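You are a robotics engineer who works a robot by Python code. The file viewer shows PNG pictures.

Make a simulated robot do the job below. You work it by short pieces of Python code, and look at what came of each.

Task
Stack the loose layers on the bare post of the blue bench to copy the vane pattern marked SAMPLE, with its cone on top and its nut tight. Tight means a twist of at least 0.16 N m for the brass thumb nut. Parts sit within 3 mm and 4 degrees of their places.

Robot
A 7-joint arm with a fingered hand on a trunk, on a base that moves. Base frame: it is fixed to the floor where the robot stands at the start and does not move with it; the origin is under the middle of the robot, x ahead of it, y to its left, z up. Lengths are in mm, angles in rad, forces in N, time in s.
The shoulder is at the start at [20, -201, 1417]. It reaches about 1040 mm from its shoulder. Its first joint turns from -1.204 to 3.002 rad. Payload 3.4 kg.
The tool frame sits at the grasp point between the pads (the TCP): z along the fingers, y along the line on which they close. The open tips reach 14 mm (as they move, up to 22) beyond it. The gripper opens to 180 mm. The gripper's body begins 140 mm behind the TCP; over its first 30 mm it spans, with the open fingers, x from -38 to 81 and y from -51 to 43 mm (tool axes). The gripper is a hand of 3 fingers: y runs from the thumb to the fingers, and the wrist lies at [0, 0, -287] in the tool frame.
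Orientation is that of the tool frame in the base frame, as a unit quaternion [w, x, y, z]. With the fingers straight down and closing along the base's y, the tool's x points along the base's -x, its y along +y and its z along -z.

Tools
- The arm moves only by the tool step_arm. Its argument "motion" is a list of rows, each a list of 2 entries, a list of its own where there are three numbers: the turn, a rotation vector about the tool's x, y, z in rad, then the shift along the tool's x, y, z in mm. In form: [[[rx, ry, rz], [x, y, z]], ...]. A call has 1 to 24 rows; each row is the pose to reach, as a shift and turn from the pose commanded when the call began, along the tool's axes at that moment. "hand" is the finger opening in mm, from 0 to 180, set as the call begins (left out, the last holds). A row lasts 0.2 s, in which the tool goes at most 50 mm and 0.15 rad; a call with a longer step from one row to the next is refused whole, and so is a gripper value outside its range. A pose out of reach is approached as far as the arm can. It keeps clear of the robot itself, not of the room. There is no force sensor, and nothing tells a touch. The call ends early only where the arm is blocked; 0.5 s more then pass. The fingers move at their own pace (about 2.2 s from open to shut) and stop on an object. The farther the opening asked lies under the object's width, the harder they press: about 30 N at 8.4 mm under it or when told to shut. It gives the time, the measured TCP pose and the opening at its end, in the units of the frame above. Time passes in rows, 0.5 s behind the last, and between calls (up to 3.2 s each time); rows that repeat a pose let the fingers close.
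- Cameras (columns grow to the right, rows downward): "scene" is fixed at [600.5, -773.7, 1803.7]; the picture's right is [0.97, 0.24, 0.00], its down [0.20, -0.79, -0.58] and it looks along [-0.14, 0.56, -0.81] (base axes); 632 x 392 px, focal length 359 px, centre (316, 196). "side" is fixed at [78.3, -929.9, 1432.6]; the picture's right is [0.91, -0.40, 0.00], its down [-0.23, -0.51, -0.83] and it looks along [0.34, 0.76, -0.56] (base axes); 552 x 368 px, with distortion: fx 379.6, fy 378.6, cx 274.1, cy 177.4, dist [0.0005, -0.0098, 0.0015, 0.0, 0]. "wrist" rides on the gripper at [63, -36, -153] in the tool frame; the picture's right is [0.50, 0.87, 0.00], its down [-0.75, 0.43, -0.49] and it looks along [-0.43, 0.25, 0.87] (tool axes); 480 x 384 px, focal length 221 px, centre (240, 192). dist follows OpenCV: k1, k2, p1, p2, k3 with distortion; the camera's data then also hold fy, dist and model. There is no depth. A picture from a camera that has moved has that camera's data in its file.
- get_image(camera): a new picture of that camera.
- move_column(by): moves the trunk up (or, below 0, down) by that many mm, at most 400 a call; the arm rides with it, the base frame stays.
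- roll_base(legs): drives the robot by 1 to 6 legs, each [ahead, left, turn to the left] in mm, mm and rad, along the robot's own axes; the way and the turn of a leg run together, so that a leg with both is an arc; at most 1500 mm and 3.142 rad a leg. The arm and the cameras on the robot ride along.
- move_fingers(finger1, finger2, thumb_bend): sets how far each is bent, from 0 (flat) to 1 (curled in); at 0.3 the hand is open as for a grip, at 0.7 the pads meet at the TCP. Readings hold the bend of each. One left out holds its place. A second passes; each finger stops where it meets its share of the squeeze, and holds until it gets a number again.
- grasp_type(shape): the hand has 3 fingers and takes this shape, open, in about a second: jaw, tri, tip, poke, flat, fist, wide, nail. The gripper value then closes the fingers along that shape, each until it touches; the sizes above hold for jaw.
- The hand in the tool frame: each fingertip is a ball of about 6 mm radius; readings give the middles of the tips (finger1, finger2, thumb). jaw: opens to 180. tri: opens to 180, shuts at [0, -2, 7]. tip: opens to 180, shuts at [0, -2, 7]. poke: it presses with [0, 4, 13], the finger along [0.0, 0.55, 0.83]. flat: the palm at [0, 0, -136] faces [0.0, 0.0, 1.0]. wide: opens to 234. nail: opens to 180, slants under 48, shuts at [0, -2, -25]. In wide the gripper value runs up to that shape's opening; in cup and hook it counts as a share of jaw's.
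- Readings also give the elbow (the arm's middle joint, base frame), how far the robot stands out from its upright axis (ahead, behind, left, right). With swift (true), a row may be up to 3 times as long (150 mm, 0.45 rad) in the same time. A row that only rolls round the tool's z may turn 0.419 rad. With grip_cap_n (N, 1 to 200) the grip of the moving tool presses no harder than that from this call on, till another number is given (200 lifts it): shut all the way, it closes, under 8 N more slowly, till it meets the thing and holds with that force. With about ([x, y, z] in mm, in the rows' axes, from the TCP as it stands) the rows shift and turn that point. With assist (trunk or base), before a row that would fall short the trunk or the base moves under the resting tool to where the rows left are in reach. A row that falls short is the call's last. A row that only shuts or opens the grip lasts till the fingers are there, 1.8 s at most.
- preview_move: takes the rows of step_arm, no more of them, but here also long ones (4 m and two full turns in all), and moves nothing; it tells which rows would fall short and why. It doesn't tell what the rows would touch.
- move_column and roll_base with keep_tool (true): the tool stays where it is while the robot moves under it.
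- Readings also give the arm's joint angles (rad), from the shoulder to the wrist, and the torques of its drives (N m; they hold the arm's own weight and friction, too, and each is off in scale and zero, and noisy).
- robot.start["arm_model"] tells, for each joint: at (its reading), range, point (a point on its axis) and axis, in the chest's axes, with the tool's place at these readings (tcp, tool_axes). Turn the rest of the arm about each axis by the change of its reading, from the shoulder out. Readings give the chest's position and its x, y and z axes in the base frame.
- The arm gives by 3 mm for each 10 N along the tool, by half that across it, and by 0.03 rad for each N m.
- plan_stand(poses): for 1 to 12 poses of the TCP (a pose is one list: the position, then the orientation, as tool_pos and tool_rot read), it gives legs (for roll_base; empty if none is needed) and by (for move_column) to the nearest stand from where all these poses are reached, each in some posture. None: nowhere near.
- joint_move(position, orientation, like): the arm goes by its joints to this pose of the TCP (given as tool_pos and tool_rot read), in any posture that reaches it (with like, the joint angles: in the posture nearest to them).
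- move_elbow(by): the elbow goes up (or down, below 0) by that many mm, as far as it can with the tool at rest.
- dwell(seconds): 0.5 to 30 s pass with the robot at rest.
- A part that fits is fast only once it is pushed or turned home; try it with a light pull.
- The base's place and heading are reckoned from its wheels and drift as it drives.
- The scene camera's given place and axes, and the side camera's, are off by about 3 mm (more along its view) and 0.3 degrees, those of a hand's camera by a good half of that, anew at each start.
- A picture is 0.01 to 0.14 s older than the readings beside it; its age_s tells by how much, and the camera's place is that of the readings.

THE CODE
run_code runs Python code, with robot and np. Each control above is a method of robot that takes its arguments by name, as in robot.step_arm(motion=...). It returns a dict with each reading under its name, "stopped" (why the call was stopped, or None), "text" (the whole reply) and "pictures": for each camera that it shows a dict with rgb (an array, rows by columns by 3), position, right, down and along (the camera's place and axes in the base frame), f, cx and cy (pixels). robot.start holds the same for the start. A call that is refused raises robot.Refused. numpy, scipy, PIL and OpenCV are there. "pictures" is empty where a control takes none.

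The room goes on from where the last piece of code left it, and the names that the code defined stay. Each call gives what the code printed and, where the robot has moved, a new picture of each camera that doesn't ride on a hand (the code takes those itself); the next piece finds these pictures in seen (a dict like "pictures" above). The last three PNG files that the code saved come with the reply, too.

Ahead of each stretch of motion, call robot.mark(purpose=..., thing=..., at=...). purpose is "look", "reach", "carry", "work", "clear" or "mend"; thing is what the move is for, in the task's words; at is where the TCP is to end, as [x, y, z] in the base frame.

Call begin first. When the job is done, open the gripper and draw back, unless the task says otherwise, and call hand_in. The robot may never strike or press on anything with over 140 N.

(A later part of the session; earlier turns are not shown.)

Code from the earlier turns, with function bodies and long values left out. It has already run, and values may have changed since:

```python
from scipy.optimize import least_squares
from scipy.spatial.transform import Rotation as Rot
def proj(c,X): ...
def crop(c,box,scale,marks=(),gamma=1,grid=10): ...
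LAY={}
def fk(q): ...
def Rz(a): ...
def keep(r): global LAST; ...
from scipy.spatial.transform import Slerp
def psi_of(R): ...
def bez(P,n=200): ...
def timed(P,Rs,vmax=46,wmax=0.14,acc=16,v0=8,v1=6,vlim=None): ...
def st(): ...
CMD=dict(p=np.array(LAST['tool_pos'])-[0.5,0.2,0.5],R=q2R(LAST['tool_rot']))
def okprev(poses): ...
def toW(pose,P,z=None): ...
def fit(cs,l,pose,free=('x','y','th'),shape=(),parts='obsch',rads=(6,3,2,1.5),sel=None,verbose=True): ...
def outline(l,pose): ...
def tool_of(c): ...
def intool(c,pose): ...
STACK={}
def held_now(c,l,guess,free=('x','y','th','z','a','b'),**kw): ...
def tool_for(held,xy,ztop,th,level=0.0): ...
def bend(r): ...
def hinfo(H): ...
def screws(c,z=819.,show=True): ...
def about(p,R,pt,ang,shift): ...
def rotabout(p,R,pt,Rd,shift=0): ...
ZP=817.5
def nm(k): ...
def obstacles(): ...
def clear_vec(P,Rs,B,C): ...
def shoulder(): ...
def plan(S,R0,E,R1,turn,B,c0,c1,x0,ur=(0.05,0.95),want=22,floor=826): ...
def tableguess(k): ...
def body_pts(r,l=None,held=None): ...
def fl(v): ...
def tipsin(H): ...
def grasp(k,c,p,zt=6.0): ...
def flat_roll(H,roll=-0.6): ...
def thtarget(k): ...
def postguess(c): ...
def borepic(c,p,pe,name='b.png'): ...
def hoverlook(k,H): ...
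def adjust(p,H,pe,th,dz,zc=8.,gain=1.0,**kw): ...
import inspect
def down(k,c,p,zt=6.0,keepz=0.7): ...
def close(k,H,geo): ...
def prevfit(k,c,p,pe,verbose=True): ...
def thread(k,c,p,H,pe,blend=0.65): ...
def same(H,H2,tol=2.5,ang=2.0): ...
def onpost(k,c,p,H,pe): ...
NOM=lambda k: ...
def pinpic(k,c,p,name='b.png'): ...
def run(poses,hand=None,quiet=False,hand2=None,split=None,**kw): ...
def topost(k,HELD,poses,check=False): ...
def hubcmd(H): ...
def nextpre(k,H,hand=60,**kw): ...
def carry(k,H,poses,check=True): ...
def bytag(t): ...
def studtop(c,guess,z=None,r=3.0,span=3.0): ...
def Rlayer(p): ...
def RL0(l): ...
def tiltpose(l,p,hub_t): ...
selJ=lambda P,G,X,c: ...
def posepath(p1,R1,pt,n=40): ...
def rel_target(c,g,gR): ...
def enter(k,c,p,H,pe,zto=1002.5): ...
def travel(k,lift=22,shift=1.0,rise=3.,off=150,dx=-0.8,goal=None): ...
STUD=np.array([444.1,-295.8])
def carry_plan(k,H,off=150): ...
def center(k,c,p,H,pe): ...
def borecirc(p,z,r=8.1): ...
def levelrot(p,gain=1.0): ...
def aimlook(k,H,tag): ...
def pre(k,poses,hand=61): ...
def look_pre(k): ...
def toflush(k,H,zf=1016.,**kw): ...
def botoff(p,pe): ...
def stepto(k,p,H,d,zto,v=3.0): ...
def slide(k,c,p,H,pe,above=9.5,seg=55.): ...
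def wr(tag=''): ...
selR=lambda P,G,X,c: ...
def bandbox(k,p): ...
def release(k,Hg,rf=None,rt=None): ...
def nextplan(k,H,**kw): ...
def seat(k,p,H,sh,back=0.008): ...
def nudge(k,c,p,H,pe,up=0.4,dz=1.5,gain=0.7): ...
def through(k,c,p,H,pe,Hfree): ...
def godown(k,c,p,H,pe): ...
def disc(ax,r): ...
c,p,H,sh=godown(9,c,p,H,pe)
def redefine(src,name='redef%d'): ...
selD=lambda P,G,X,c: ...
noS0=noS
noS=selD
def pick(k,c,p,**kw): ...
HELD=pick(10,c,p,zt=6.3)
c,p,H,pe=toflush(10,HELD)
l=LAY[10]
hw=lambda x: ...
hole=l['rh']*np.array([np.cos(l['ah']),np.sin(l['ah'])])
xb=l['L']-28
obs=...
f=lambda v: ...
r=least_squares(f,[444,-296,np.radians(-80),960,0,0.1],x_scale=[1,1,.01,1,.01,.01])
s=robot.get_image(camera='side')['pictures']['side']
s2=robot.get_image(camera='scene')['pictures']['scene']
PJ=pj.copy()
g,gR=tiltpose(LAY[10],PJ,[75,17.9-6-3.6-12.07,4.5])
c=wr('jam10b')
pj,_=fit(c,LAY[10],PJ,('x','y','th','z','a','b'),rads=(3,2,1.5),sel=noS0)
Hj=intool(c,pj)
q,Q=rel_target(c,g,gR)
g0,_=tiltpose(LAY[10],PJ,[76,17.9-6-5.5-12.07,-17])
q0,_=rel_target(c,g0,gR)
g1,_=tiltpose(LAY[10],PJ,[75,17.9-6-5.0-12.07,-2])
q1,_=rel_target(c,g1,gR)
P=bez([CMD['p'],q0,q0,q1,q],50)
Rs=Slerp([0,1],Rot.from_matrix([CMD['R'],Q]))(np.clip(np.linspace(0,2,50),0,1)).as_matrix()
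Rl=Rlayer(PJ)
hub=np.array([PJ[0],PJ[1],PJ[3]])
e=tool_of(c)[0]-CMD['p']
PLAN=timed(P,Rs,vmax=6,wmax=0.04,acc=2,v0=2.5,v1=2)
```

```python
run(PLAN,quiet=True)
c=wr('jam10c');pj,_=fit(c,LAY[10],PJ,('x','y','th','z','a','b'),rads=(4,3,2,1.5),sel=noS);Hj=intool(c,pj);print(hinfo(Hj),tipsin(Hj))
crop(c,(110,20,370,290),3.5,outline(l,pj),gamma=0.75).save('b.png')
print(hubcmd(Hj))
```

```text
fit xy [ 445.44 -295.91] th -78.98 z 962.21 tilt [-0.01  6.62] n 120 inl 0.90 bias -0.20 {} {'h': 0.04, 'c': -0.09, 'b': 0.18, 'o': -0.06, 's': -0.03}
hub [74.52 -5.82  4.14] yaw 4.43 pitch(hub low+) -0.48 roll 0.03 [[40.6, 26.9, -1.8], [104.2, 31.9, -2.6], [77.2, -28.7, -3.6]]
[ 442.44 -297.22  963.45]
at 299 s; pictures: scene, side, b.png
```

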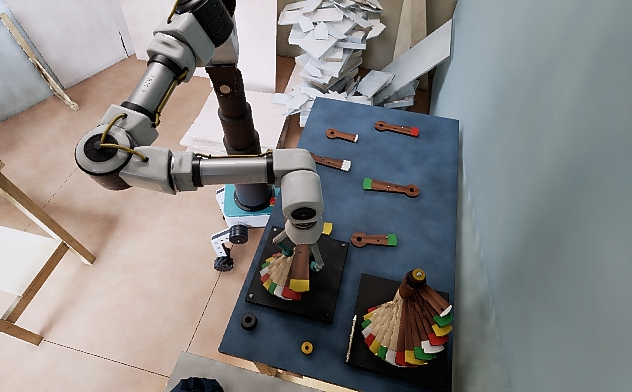

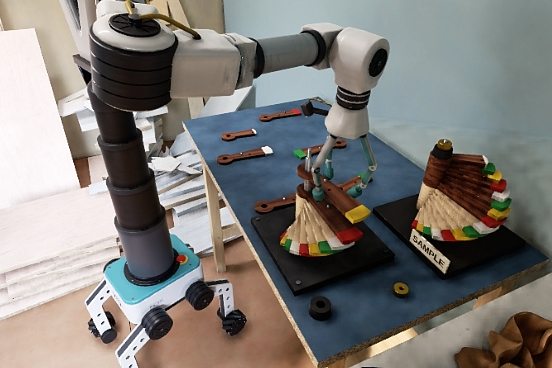

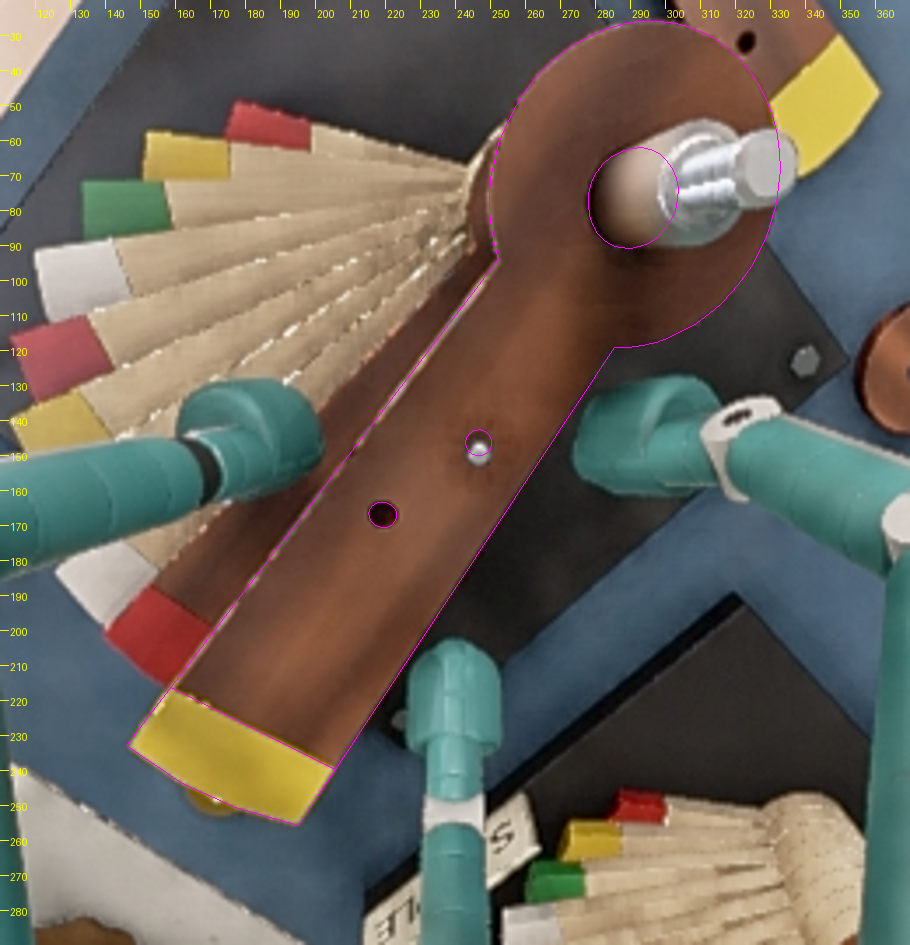

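```python
S=CMD['p'].copy();R=CMD['R']
run([(S-R[:,1]*x-R[:,2]*0.1*x,R) for x in (3,5.3,6.6)],quiet=True)
c=wr('jam10d');pj,_=fit(c,LAY[10],pj,('x','y','th','z','a','b'),rads=(4,3,2,1.5),sel=noS);Hj=intool(c,pj);print(hinfo(Hj),tipsin(Hj))
assert 2.8<Hj[0][2]<6.5 and abs(Hj[0][1]-0.5)<2.5
keep(robot.move_fingers(thumb_bend=bend(18.0)));st()
c=wr('jam10e');best=None
for dth in (0,0.03,0.06,0.09):
    g0=pj.copy();g0[2]+=dth
    q,_=fit(c,LAY[10],g0,('x','y','th','z','a','b'),rads=(5,3,2,1.5),sel=noS)
p=q;H=intool(c,p);print(hinfo(H),tipsin(H),hubcmd(H))
crop(c,(110,20,370,290),3.5,outline(l,p),gamma=0.75).save('a.png')
```

```text
fit xy [ 444.81 -294.81] th -80.03 z 961.99 tilt [1.54 6.34] n 104 inl 0.86 bias -0.22 {} {'h': -0.03, 'c': -0.08, 'b': 0.24, 'o': -0.06, 's': -0.03}
hub [75.44  1.68  5.83] yaw 5.22 pitch(hub low+) -0.22 roll -1.62 [[42.0, 21.2, -2.5], [105.3, 25.9, -2.1], [79.2, -35.1, -1.3]]
t 301.4 pos [ 462.2 -368.8  959.6] err [ 0.46  0.48 -0.37] psi 105.41 roterr(deg) [-0.3   0.08 -0.2 ] w 38.9
   tips [[33.2, 22.2, 8.4], [-30.3, 23.7, 7.0], [-0.3, -21.0, 7.9]] q [1.946, 2.145, -2.091, 2.094, 1.396, -1.485, 0.063] tq [-1.36, -7.76, 10.09, 2.07, -0.64, 0.64, 0.07]
fit xy [ 444.6  -295.18] th -76.36 z 961.67 tilt [-0.47  5.92] n 105 inl 0.82 bias -0.16 {} {'h': 0.0, 'c': -0.1, 'b': 0.11, 'o': -0.02, 's': -0.03}
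fit xy [ 444.6  -295.18] th -76.36 z 961.67 tilt [-0.47  5.92] n 105 inl 0.82 bias -0.16 {} {'h': 0.0, 'c': -0.1, 'b': 0.11, 'o': -0.02, 's': -0.03}
fit xy [ 444.6  -295.18] th -76.36 z 961.67 tilt [-0.47  5.92] n 105 inl 0.82 bias -0.16 {} {'h': 0.0, 'c': -0.1, 'b': 0.11, 'o': -0.02, 's': -0.03}
fit xy [ 444.6  -295.18] th -76.36 z 961.67 tilt [-0.47  5.92] n 105 inl 0.82 bias -0.16 {} {'h': 0.0, 'c': -0.1, 'b': 0.11, 'o': -0.02, 's': -0.03}
hub [75.68  3.23  6.09] yaw 1.92 pitch(hub low+) 0.12 roll 0.63 [[41.8, 20.4, -2.2], [105.2, 24.0, -0.9], [76.7, -21.7, -2.2]] [ 444.47 -295.31  962.32]
at 301 s; pictures: scene, side, a.png
```

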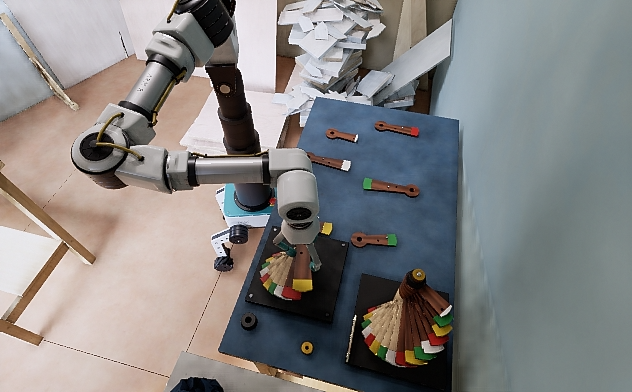

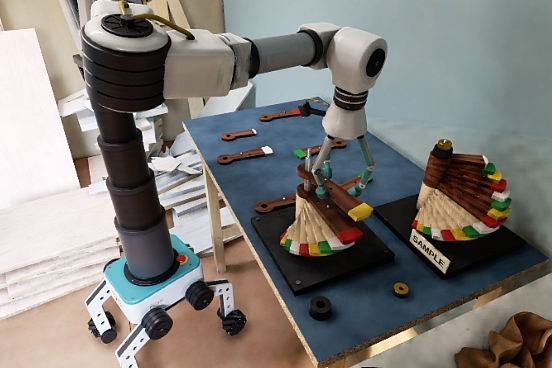

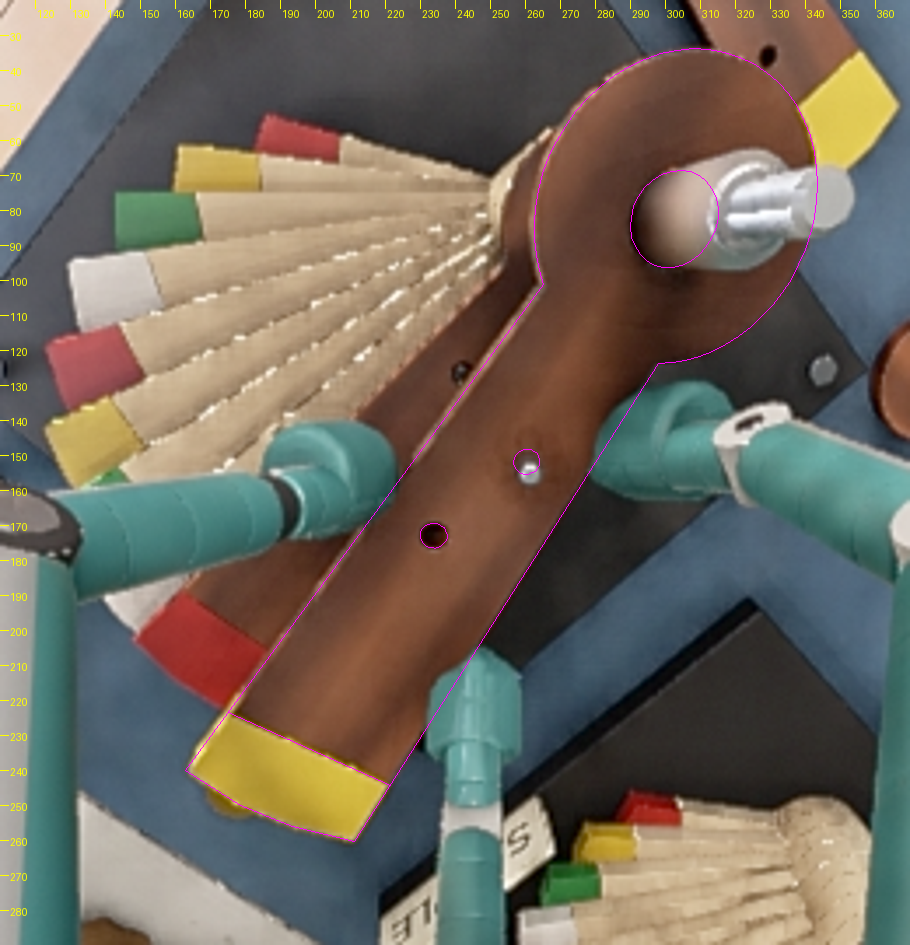

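```python
Hn=(np.array([75.7,6.4,6.0]),Rz(np.radians(1.8))@H[1])
hp,hR=tool_for(Hn,[444.5,-295.7],962.3,thtarget(10),level=0.8)
mid=H[0]-5*H[1][:,2];P,Rs=posepath(hp,hR,mid)
run(timed(P,Rs,vmax=3,wmax=0.025,acc=1,v0=1.5,v1=1.2));
c=wr('jam10f');p,H2,_=held_now(c,LAY[10],Hn,sel=noS,rads=(6,4,3,2,1.5));print(hinfo(H2),tipsin(H2),hubcmd(H2),np.degrees(p[4:]))
crop(c,(110,20,370,290),3.5,outline(l,p),gamma=0.75).save('a.png')
```

```text
t 302.9 pos [ 456.8 -369.7  966.4] err [ 0.31  1.03 -1.75] psi 103.97 roterr(deg) [0.01 0.18 0.02] w 38.7
   tips [[31.5, 24.1, 8.7], [-30.8, 25.5, 6.6], [-0.3, -19.5, 7.1]] q [1.929, 2.171, -2.1, 2.192, 1.271, -1.496, 0.169] tq [-2.28, -5.87, 9.54, 2.51, -0.99, 0.24, 0.03]
fit xy [ 445.47 -294.87] th -79.28 z 961.48 tilt [-1.19  0.2 ] n 108 inl 0.79 bias -0.11 {} {'h': 0.06, 'c': -0.03, 'b': 0.17, 'o': 0.01, 's': -0.02}
hub [75.51  6.7   5.88] yaw 3.30 pitch(hub low+) 0.05 roll 1.61 [[42.9, 20.0, -2.3], [105.1, 24.9, -0.1], [77.2, -21.7, -1.9]] [ 444.84 -295.81  962.42] [-1.19  0.2 ]
at 303 s; pictures: scene, side, a.png
```

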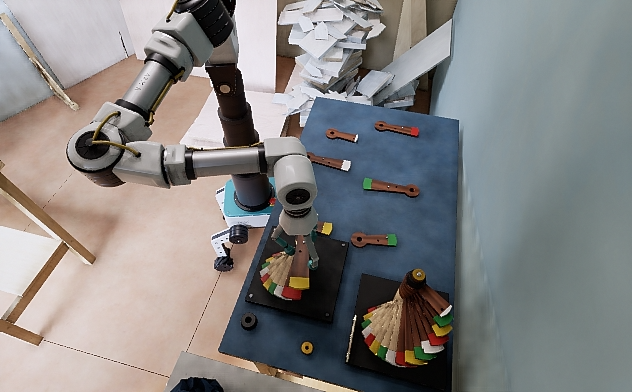

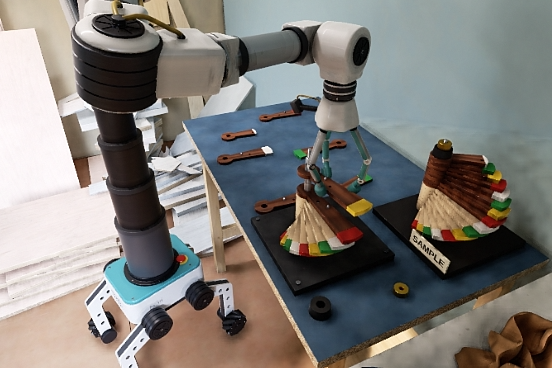

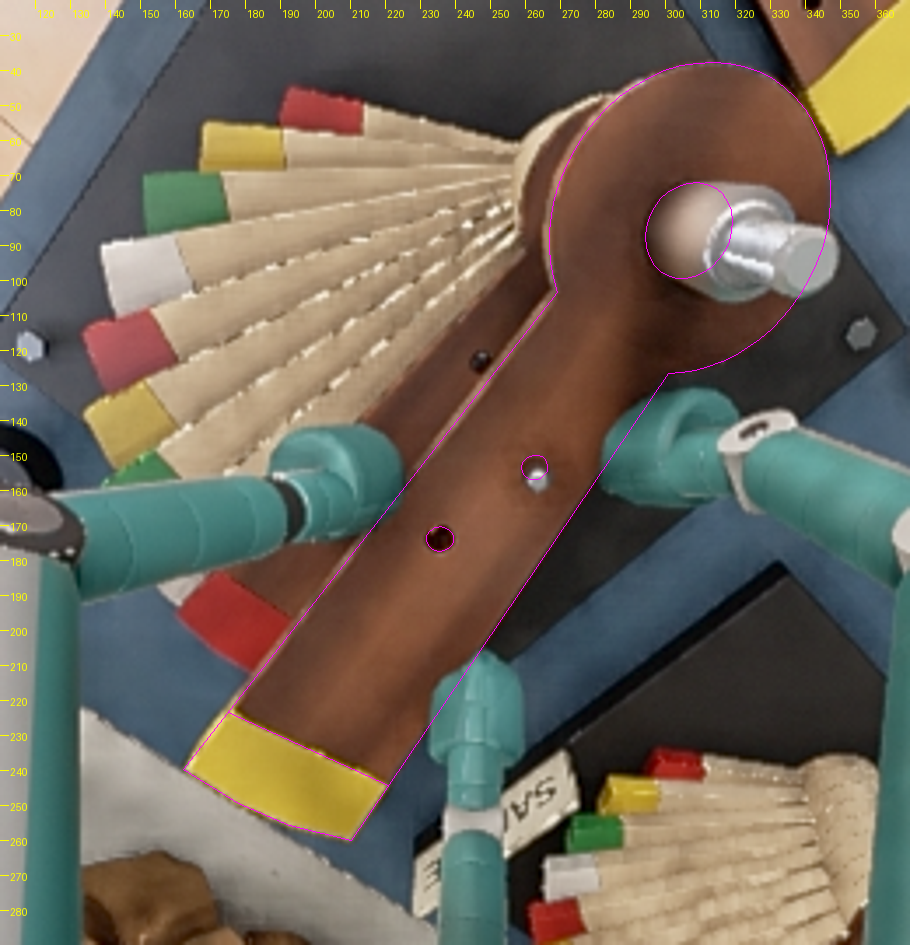

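```python
GRAD=np.array([-0.4,0.0])/140.
H=H2
pe0=(np.array([p[0],p[1],p[3]])-9*Rlayer(p)[:,2])[:2]+[-0.4,0]
c,p,H,sh=slide(10,c,p,H,pe0,seg=13,above=10.5)
c,p,H=seat(10,p,H,sh)
```

```text
slide z 950.9 hub [75.32  7.45  5.56] yaw 3.65 pitch(hub low+) -0.24 roll 1.02 D [-0.19  0.75 -0.32] tilt [-0.77  0.24] hubcmd [ 445.3  -295.82] dth -0.01
slide z 938.7 hub [75.31  7.03  5.14] yaw 3.40 pitch(hub low+) -0.51 roll 1.24 D [-0.01 -0.42 -0.42] tilt [-0.94  0.25] hubcmd [ 445.46 -295.93] dth 0.09
slide z 929.5 hub [75.53  7.94  5.2 ] yaw 3.91 pitch(hub low+) -0.33 roll 1.35 D [0.22 0.91 0.06] tilt [-1.   0.1] hubcmd [ 445.78 -295.64] dth 0.75
seat dz 11.1 extra 0.2 th -80.52 -> -79.77 -> -80.00 pitch 0.10 -> 2.08
seat hub [75.12  7.39  4.75] yaw 3.50 pitch(hub low+) -0.64 roll 1.84 D [-0.41 -0.55 -0.45] tilt [-1.48  2.59] z-want 1.23 nom-th -0.60 [[31.5, 24.1, 8.7], [-31.9, 24.8, 8.5], [-0.4, -18.3, 7.0]]
at 307 s; pictures: scene, side, b.png, a.png
```

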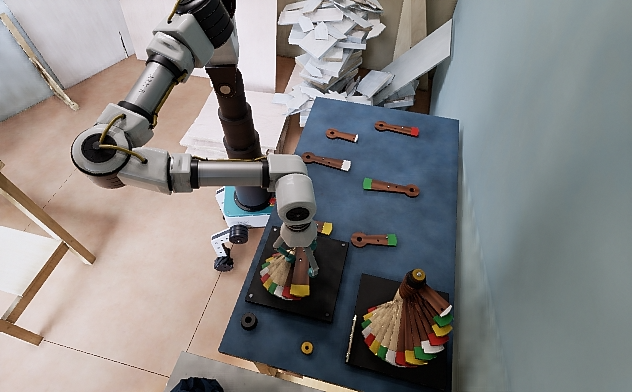

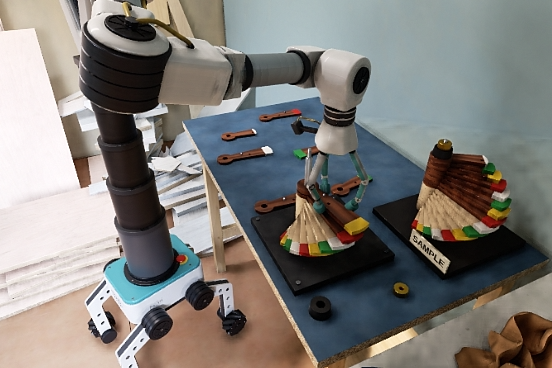

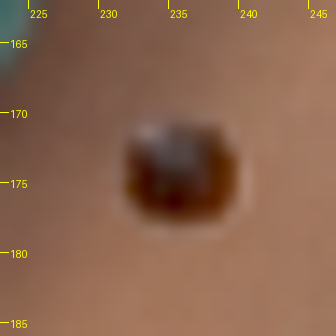

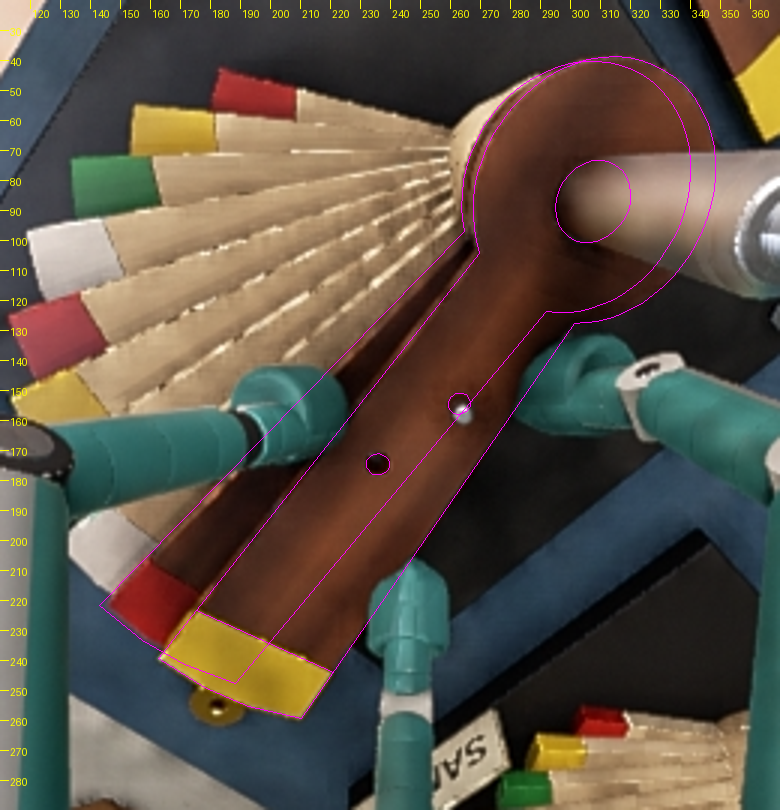

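```python
redefine(inspect.getsource(release).replace("abs(np.degrees(p[5]))<3.6","abs(np.degrees(p[5]))<4.5"))
poses=nextplan(10,H)
for q,Q in poses[::2]: print(q,round(np.degrees(psi_of(Q))),'D %.0f'%np.linalg.norm(q+[0,0,287]-shoulder()))
print([ (j['range']) for j in robot.start['arm_model']['joints']] if 'joints' in robot.start['arm_model'] else robot.start['arm_model'].keys())
```

```text
fit xy [ 445.65 -295.11] th -78.70 z 918.60 tilt [-4.11  3.32] n 97 inl 0.88 bias -0.17 {} {'h': 0.01, 'c': -0.06, 'b': 0.34, 'o': -0.13, 's': -0.02}
RELEASED 10 rf 51.4 z-want 1.10 nom-th -1.30 tilt [-4.11  3.32] hub [75.26  6.61  4.78] yaw 2.83 pitch(hub low+) -1.41 roll 4.49
  gaps [ 1.5 -0.6  7.6]
len 490 pen 0.0 minclear 21.8 zmax 964
turn -96.2623701924266
18 True
[ 460.96 -371.5   922.75] 104 D 480
[ 466.32 -373.83  954.49] 104 D 476
[ 528.78 -335.3   960.12] 94 D 494
[ 564.61 -284.12  949.36] 79 D 498
[ 591.14 -227.69  937.38] 63 D 501
[ 612.42 -169.2   924.69] 47 D 506
[ 630.9  -110.12  910.44] 32 D 516
[648.1  -51.69 892.41] 16 D 535
[665.02   4.34 858.36] 8 D 565
dict_keys(['at', 'range', 'point', 'axis', 'slides', 'tcp', 'tool_axes'])
at 309 s; pictures: scene, side, b.png, c.png
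```

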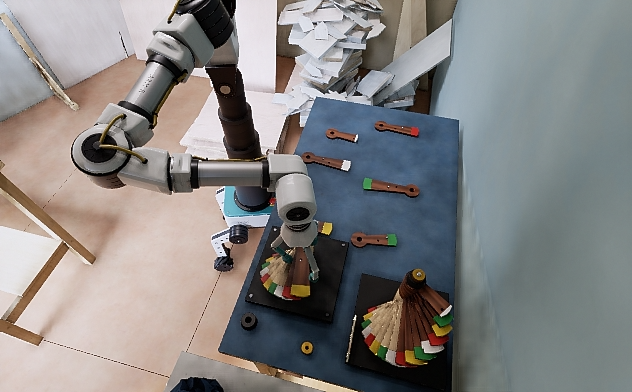

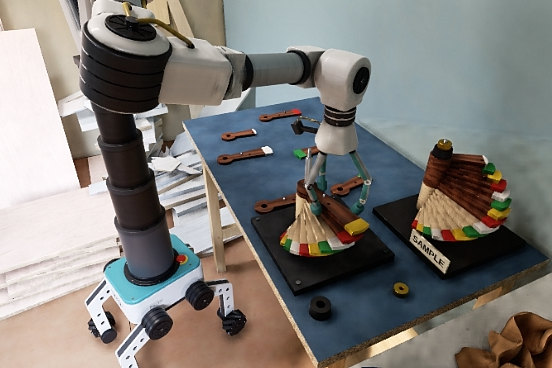

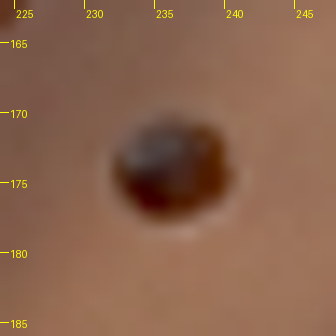

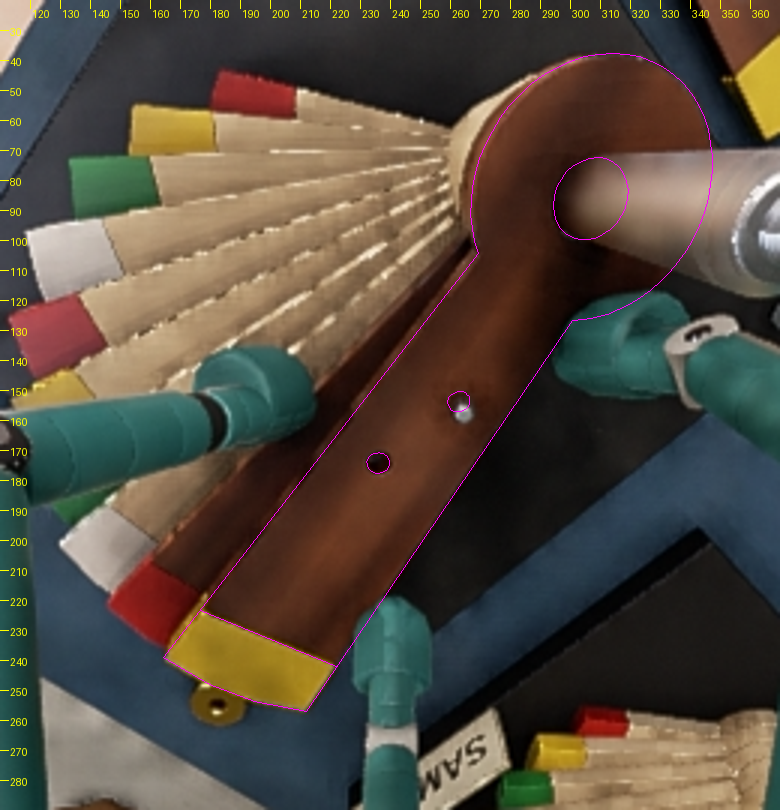

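```python
print(np.round(robot.start['arm_model']['range'],2))
STACK[10][2]=np.radians(-79.0);STACK[10][5]=np.radians(3.1)
c,p,ok=pre(11,poses)
```

```text
[[-1.15  2.97]
 [-0.4   2.57]
 [-2.57  2.57]
 [ 0.03  2.51]
 [-2.86  2.86]
 [-2.01  2.01]
 [-3.    3.  ]]
  elbow [292.8, -402.2, 1358.6] tcp [594.2, -225.7, 933.9]
  elbow [480.4, -237.6, 1330.6] tcp [667.6, 8.8, 843.5]
q [1.475, 0.922, -2.101, 1.78, 1.347, -1.0, 2.707] [[32.5, 19.4, 7.1], [-31.6, 17.7, 7.4], [-0.4, -37.1, 7.6]]
fit xy [739.36  20.97] th -177.04 z 808.83 tilt [0. 0.] n 209 inl 0.96 bias -0.26 {'w0': 12.1, 'k': 0.076, 'L': 168.488, 'rh': 52.972, 'ah': -3.609} {'h': -0.06, 'c': 0.02, 'b': 0.05, 's': -0.01, 'o': 0.02, 'S': 0.0}
pre ok True hub [72.92 -1.55 34.57] yaw 4.82 pitch(hub low+) 0.13 roll 0.29 [ 0.77  0.96 -1.72] pin below 53.0
at 314 s; pictures: scene, side, a.png
```

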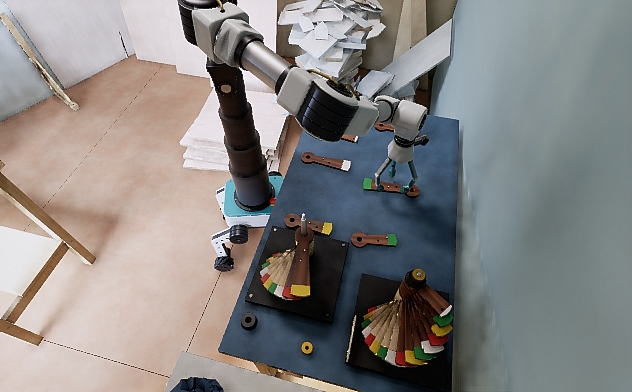

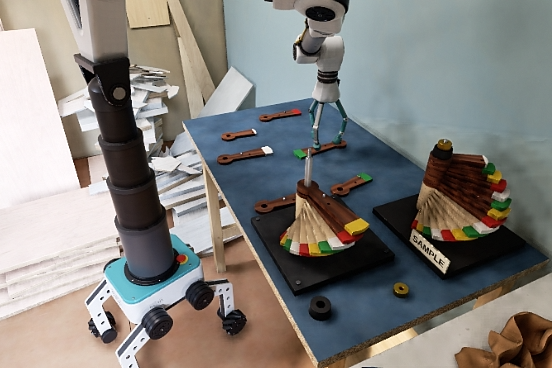

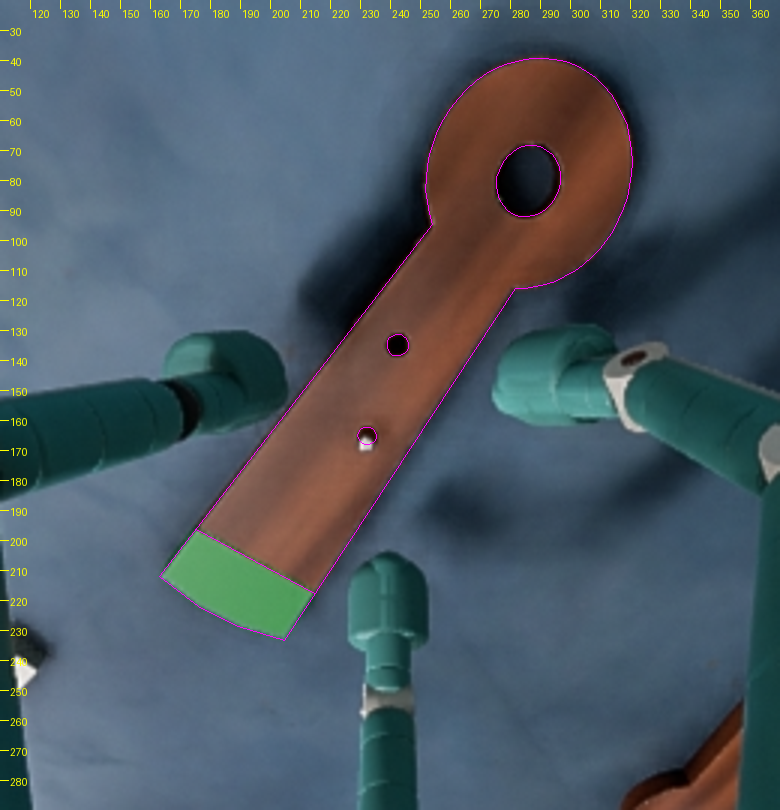

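```python
def pick(k,c,p,**kw):
    c,p,H,geo,ok=down(k,c,p,**kw)
    assert ok,'low'
    H=close(k,H,geo);yf,w,gap=geo
    hp,_=tool_for(H,STUD,ZP+10*k,thtarget(k))
    robot.mark(purpose='carry',thing=nm(k),at=fl(hp))
    run([(CMD['p']+[0,0,z],CMD['R']) for z in (2.5,9,22)],quiet=True)
    c=wr('lift%d'%k);p,H2,_=held_now(c,LAY[k],H,sel=noS);print('lift',hinfo(H2),tipsin(H2),'elbow',LAST['elbow'])
    crop(c,(110,20,370,290),3,outline(LAY[k],p)).save('a.png')
    assert np.linalg.norm(H2[0]-H[0])<7 and H2[0][2]+H2[1][2,0]*H2[0][0]<8.4 and p[3]>822,'lift'
    nat=yf-6-LAY[k]['w0']
    if H2[0][1]-nat<4.5:
        print('light grip: the thumb closes on')
        keep(robot.move_fingers(thumb_bend=bend(w+7.6-(yf+0.8)-7.5)));st()
        c=wr('lift%d'%k);p,H2,_=held_now(c,LAY[k],(H2[0]+[0,3,0],H2[1]),sel=noS,rads=(8,5,3,2,1.5));print('firm',hinfo(H2),tipsin(H2))
        crop(c,(110,20,370,290),3,outline(LAY[k],p)).save('a.png')
        assert H2[0][1]-nat>4.5 and H2[0][2]<8.6,'still light'
    p[4]=np.clip(p[4],np.radians(-2.3),np.radians(0.5))
    return intool(c,p)
redefine(inspect.getsource(slide).replace("above=9.5,seg=55.","above=10.5,seg=26.").replace("sh=0.7*botoff(p,pe)","sh=0.5*botoff(p,pe)"))
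redefine(inspect.getsource(seat).replace("back=0.008","back=0.012"))
HELD=pick(11,c,p,zt=6.6)
c,p,H,pe=toflush(11,HELD)
```

```text
free 7.879519104975799
fit xy [738.75  20.72] th -176.98 z 810.41 tilt [0. 0.] n 196 inl 0.96 bias -0.31 {} {'h': -0.04, 'c': 0.44, 'b': 0.06, 's': -0.01, 'o': 0.02, 'S': -0.01}
low hub [77.01 -2.81  5.54] yaw 4.33 pitch(hub low+) -0.01 roll 0.27 [[42.7, 25.5, -1.4], [106.8, 28.7, -1.7], [79.8, -28.3, -2.2]] err [ 0.77  0.96 -1.72] -> [-1.07  0.31 -0.62]
t 316.7 pos [662.7   7.7 815.5] err [-1.1  -0.1  -1.13] psi 7.45 roterr(deg) [ 0.01 -0.11  0.  ] w 41.1
   tips [[32.8, 19.6, 6.8], [-32.1, 20.5, 7.2], [0.5, -26.6, 10.0]] q [1.417, 0.904, -2.1, 1.744, 1.318, -0.956, 2.719] tq [17.97, 3.82, 6.52, -0.35, -0.55, -0.36, -0.07]
fit xy [739.83  15.58] th -177.26 z 809.33 tilt [ 0.82 -0.04] n 182 inl 0.97 bias -0.31 {} {'h': -0.06, 'c': 0.07, 'b': 0.05, 's': -0.04, 'o': 0.06, 'S': -0.02}
grip hub [77.62  2.97  7.07] yaw 4.55 pitch(hub low+) 0.03 roll -0.82 [[43.4, 20.1, -0.0], [108.0, 26.2, -0.6], [79.2, -23.4, -2.6]]
fit xy [741.72  13.32] th -176.96 z 828.14 tilt [1.36 0.29] n 113 inl 0.95 bias -0.30 {} {'h': -0.07, 'c': 0.4, 'b': 0.06, 'o': 0.02, 's': -0.04}
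lift hub [77.74  2.72  6.81] yaw 4.27 pitch(hub low+) -0.29 roll -0.99 [[43.6, 20.2, -0.1], [108.2, 25.9, -0.3], [79.2, -23.5, -2.4]] elbow [482.3, -237.6, 1326.0]
light grip: the thumb closes on
t 318.9 pos [664.6   7.7 834.6] err [ 0.8  -0.1  -4.03] psi 7.22 roterr(deg) [-0.34 -0.02 -0.22] w 39.3
   tips [[32.0, 24.1, 7.7], [-31.8, 24.8, 8.1], [0.3, -19.9, 7.6]] q [1.447, 0.925, -2.086, 1.777, 1.33, -0.998, 2.719] tq [19.6, 1.92, 8.62, 0.44, -0.81, -0.03, -0.03]
fit xy [742.22   8.71] th -176.68 z 828.90 tilt [-1.82  0.08] n 112 inl 0.99 bias -0.31 {} {'h': -0.1, 'c': 0.01, 'b': 0.1, 'o': -0.01, 's': -0.05}
firm hub [77.59  7.69  6.3 ] yaw 4.00 pitch(hub low+) -0.07 roll 2.22 [[44.3, 19.6, -0.6], [107.9, 24.7, -0.7], [79.0, -22.1, -2.1]]
turn 104.37453518884443
len 497 pen 0.0 minclear 19.6 zmax 1057
18
elbow [91.1, -420.8, 1318.7] q [1.836, 2.154, -1.829, 2.236, 1.419, -1.602, 0.045]
hover hub [77.76  7.79  6.59] yaw 3.89 pitch(hub low+) -0.03 roll 1.05 tilt [ 0.62 -0.27] err [ 0.56  0.3  -0.7 ] hub->stud [-1.   -0.21] z 1038.7
prev heading now -77.76, at release -79.00
adjust [-0.12 -0.05] -0.02 -22.7
flush hub [77.76  7.9   6.6 ] yaw 3.96 pitch(hub low+) -0.03 roll 1.69 z 1015.7 tilt [-0.  -0.3] r 2.70 bot->stud [-0.54  0.9 ] e [ 0.29 -0.53] hubcmd [ 444.41 -295.91]
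at 325 s; pictures: scene, side, a.png, b.png, c.png
```

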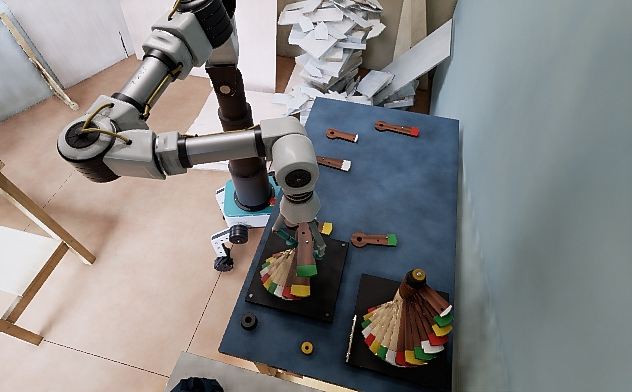

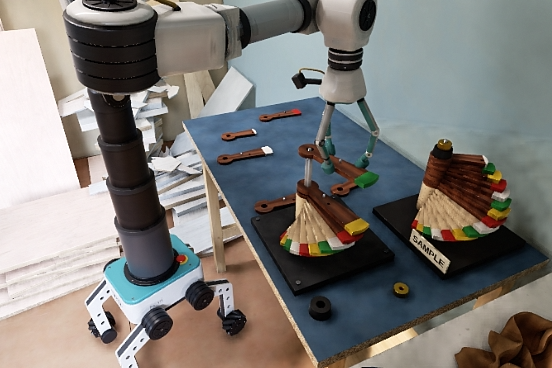

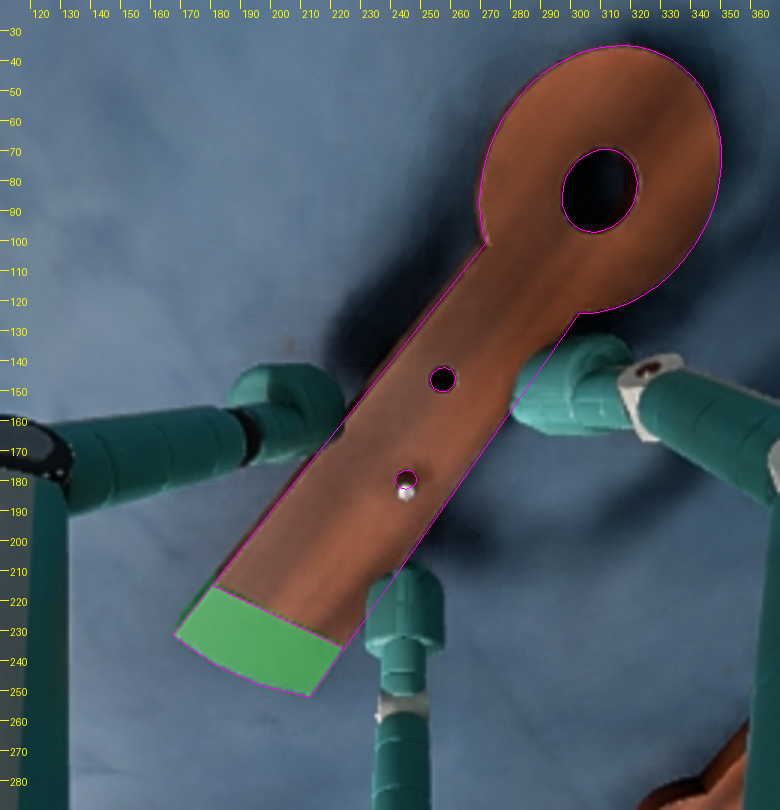

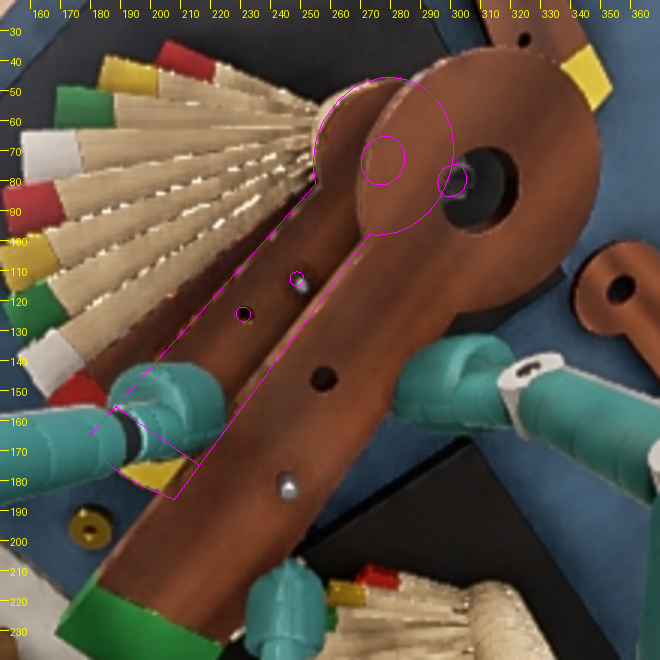

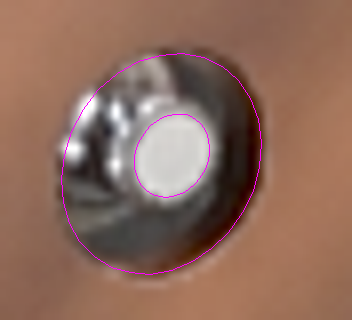

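```python
STACK[10][2]=np.radians(-78.7)
c,p,H,sh=godown(11,c,p,H,pe)
c,p,H=seat(11,p,H,sh,back=0.026)
```

```text
cent hub [77.71  8.05  6.78] yaw 4.03 pitch(hub low+) 0.05 roll 1.91 z 1008.0 tilt [-0.14 -0.25] r 3.00 bot->stud [0.89 0.49] e [-0.82 -0.7 ] hubcmd [ 444.23 -295.32]
probe hub [77.5   8.05  6.14] yaw 3.95 pitch(hub low+) -0.63 roll 1.88 z 1002.9 tilt [-0.12  0.32] r 2.96 bot->stud [-0.41 -0.23] e [-0.   -0.12] hubcmd [ 444.77 -295.25]
nudge [-0.29 -0.16]
nudge hub [77.68  7.93  6.49] yaw 3.86 pitch(hub low+) -0.12 roll 1.56 z 1000.2 tilt [ 0.17 -0.13] r 3.01 bot->stud [0.27 0.19] e [-0.16 -0.42] hubcmd [ 444.31 -295.28]
slide z 979.5 hub [77.48  8.22  6.33] yaw 4.16 pitch(hub low+) -0.27 roll 1.52 D [-0.2   0.29 -0.16] tilt [ 0.3  -0.08] hubcmd [ 444.73 -295.27] dth 0.15
slide z 959.5 hub [77.6   8.16  6.22] yaw 3.96 pitch(hub low+) -0.26 roll 1.71 D [ 0.12 -0.05 -0.11] tilt [-0.07 -0.04] hubcmd [ 444.99 -295.27] dth -0.28
slide z 937.7 hub [77.62  8.18  6.11] yaw 3.98 pitch(hub low+) -0.33 roll 1.95 D [ 0.02  0.02 -0.11] tilt [-0.32  0.13] hubcmd [ 444.93 -295.25] dth 0.36
seat dz 9.0 extra 0.2 th -72.23 -> -71.87 -> -73.00 pitch 0.13 -> 2.63
seat hub [77.14  7.49  4.4 ] yaw 3.54 pitch(hub low+) -1.18 roll 1.60 D [-0.48 -0.69 -1.71] tilt [0.26 3.43] z-want 2.61 nom-th -0.51 [[32.0, 24.1, 7.7], [-32.9, 25.4, 8.5], [0.6, -19.2, 6.9]]
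at 333 s; pictures: scene, side, c.png, b.png, a.png
```

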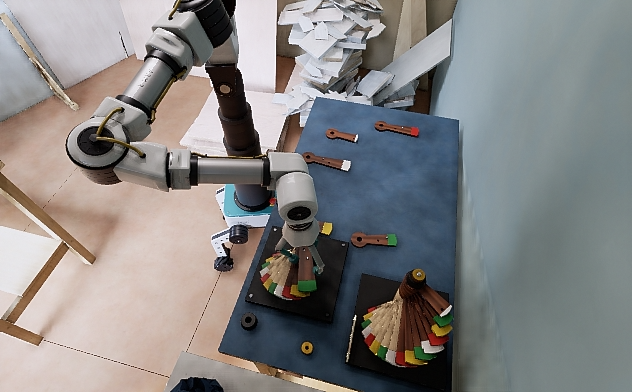

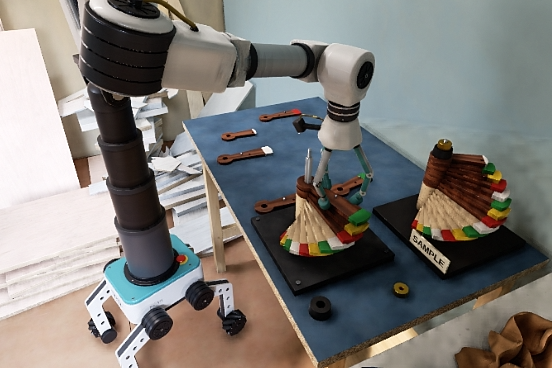

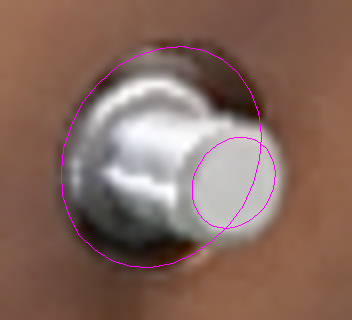

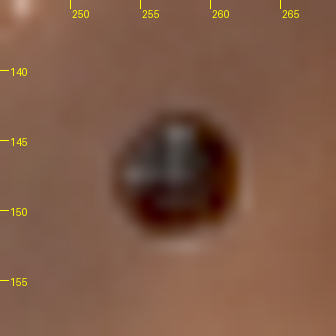

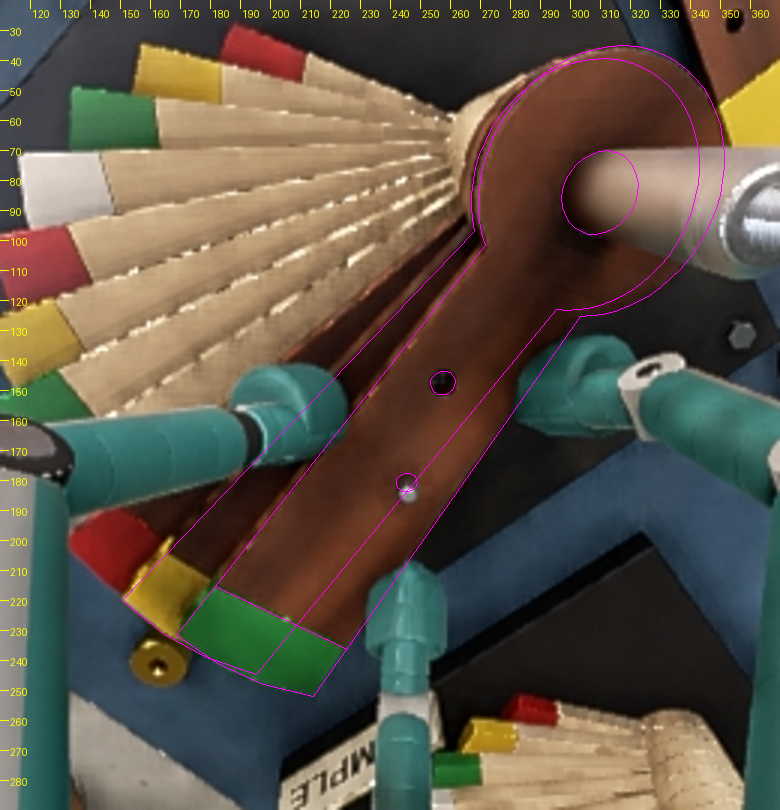

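```python
poses=nextplan(11,H)
for q,Q in poses[::3]: print(q,round(np.degrees(psi_of(Q))),'D %.0f'%np.linalg.norm(q+[0,0,287]-shoulder()))
s=robot.get_image(camera='side')['pictures']['side'];crop(s,(270,165,390,265),8,[],gamma=0.75).save('a.png')
```

```text
fit xy [ 444.98 -295.67] th -72.24 z 929.80 tilt [-0.46  3.46] n 97 inl 0.81 bias -0.28 {} {'h': 0.03, 'c': -0.01, 'b': 0.2, 'o': 0.04, 's': -0.04}
RELEASED 11 rf 51.7 z-want 2.30 nom-th -0.76 tilt [-0.46  3.46] hub [76.06  7.63  4.72] yaw 3.37 pitch(hub low+) -1.25 roll 2.20
  gaps [ 2.1 -0.  10.7]
len 539 pen 0.1 minclear 21.8 zmax 975
turn 71.11639065817836
16 True
[ 469.16 -371.22  933.61] 111 D 483
[ 503.57 -344.06  975.16] 113 D 478
[ 537.64 -220.18  955.11] 133 D 447
[507.77 -94.45 925.07] 155 D 397
[458.53  24.36 890.96] 177 D 373
[432.22  86.46 845.  ] -178 D 395
at 334 s; pictures: scene, side, b.png, c.png, a.png
```

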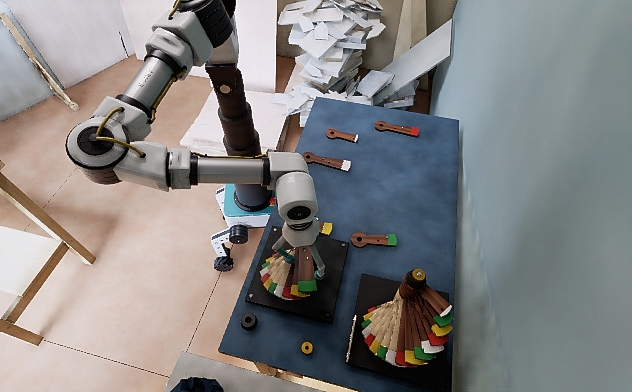

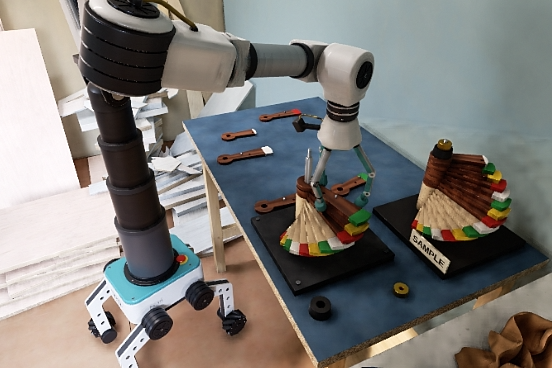

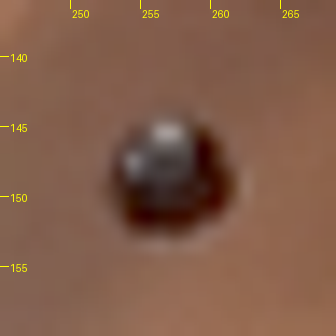

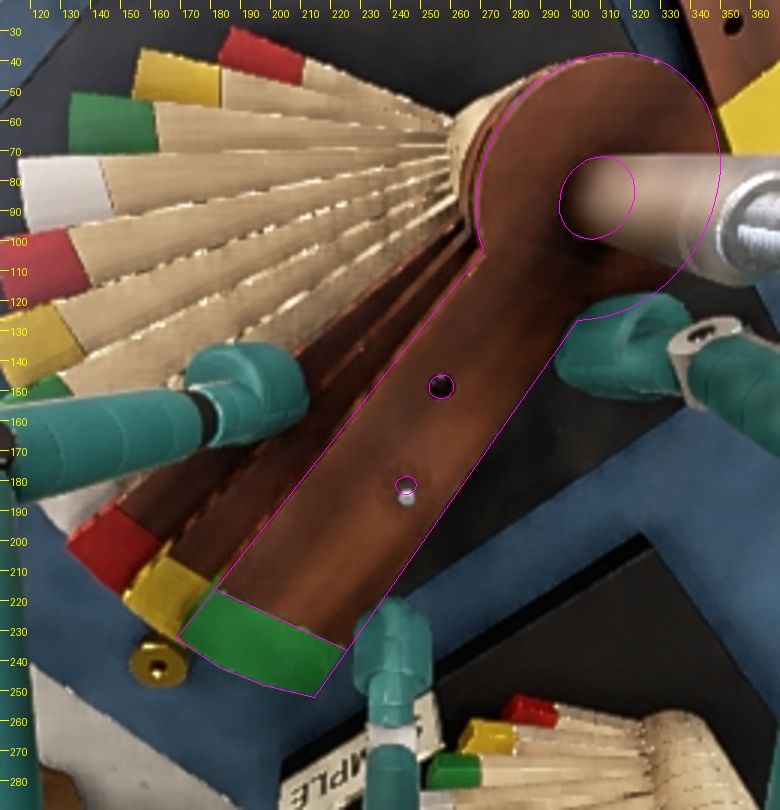

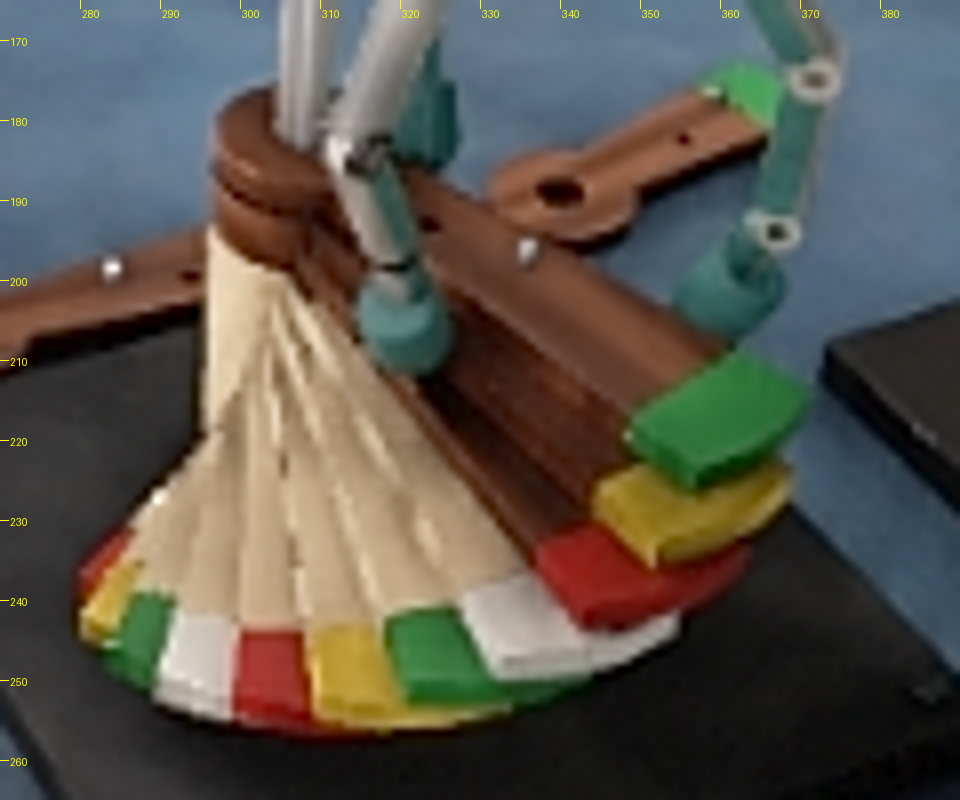

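```python
c,p,ok=pre(12,poses)
s=robot.get_image(camera='side')['pictures']['side'];crop(s,(280,165,385,255),9,[],gamma=0.7).save('b.png')
s2=robot.get_image(camera='scene')['pictures']['scene'];crop(s2,(255,205,335,305),8,[],gamma=0.7).save('c.png')
```

```text
elbow [267.3, -411.0, 1350.0] tcp [531.3, -176.8, 944.6]
  elbow [467.5, -240.4, 1280.7] tcp [433.5, 86.8, 842.7]
q [1.278, 0.92, -2.121, 2.358, 0.845, -1.203, 0.354] [[32.2, 19.7, 7.4], [-32.3, 18.3, 7.2], [-0.1, -36.8, 7.6]]
fit xy [354.88  82.68] th -2.14 z 808.28 tilt [0. 0.] n 196 inl 0.95 bias -0.45 {'w0': 12.05, 'k': 0.081, 'L': 158.395, 'rh': 81.403, 'ah': -3.436} {'h': -0.16, 'c': -0.02, 'b': 0.09, 's': 0.0, 'o': -0.01, 'S': 0.01}
pre ok True hub [77.27 -2.28 34.61] yaw 4.44 pitch(hub low+) 0.01 roll -0.20 [-0.22  1.71 -2.15] pin below 81.0
at 339 s; pictures: scene, side, a.png, b.png, c.png
```

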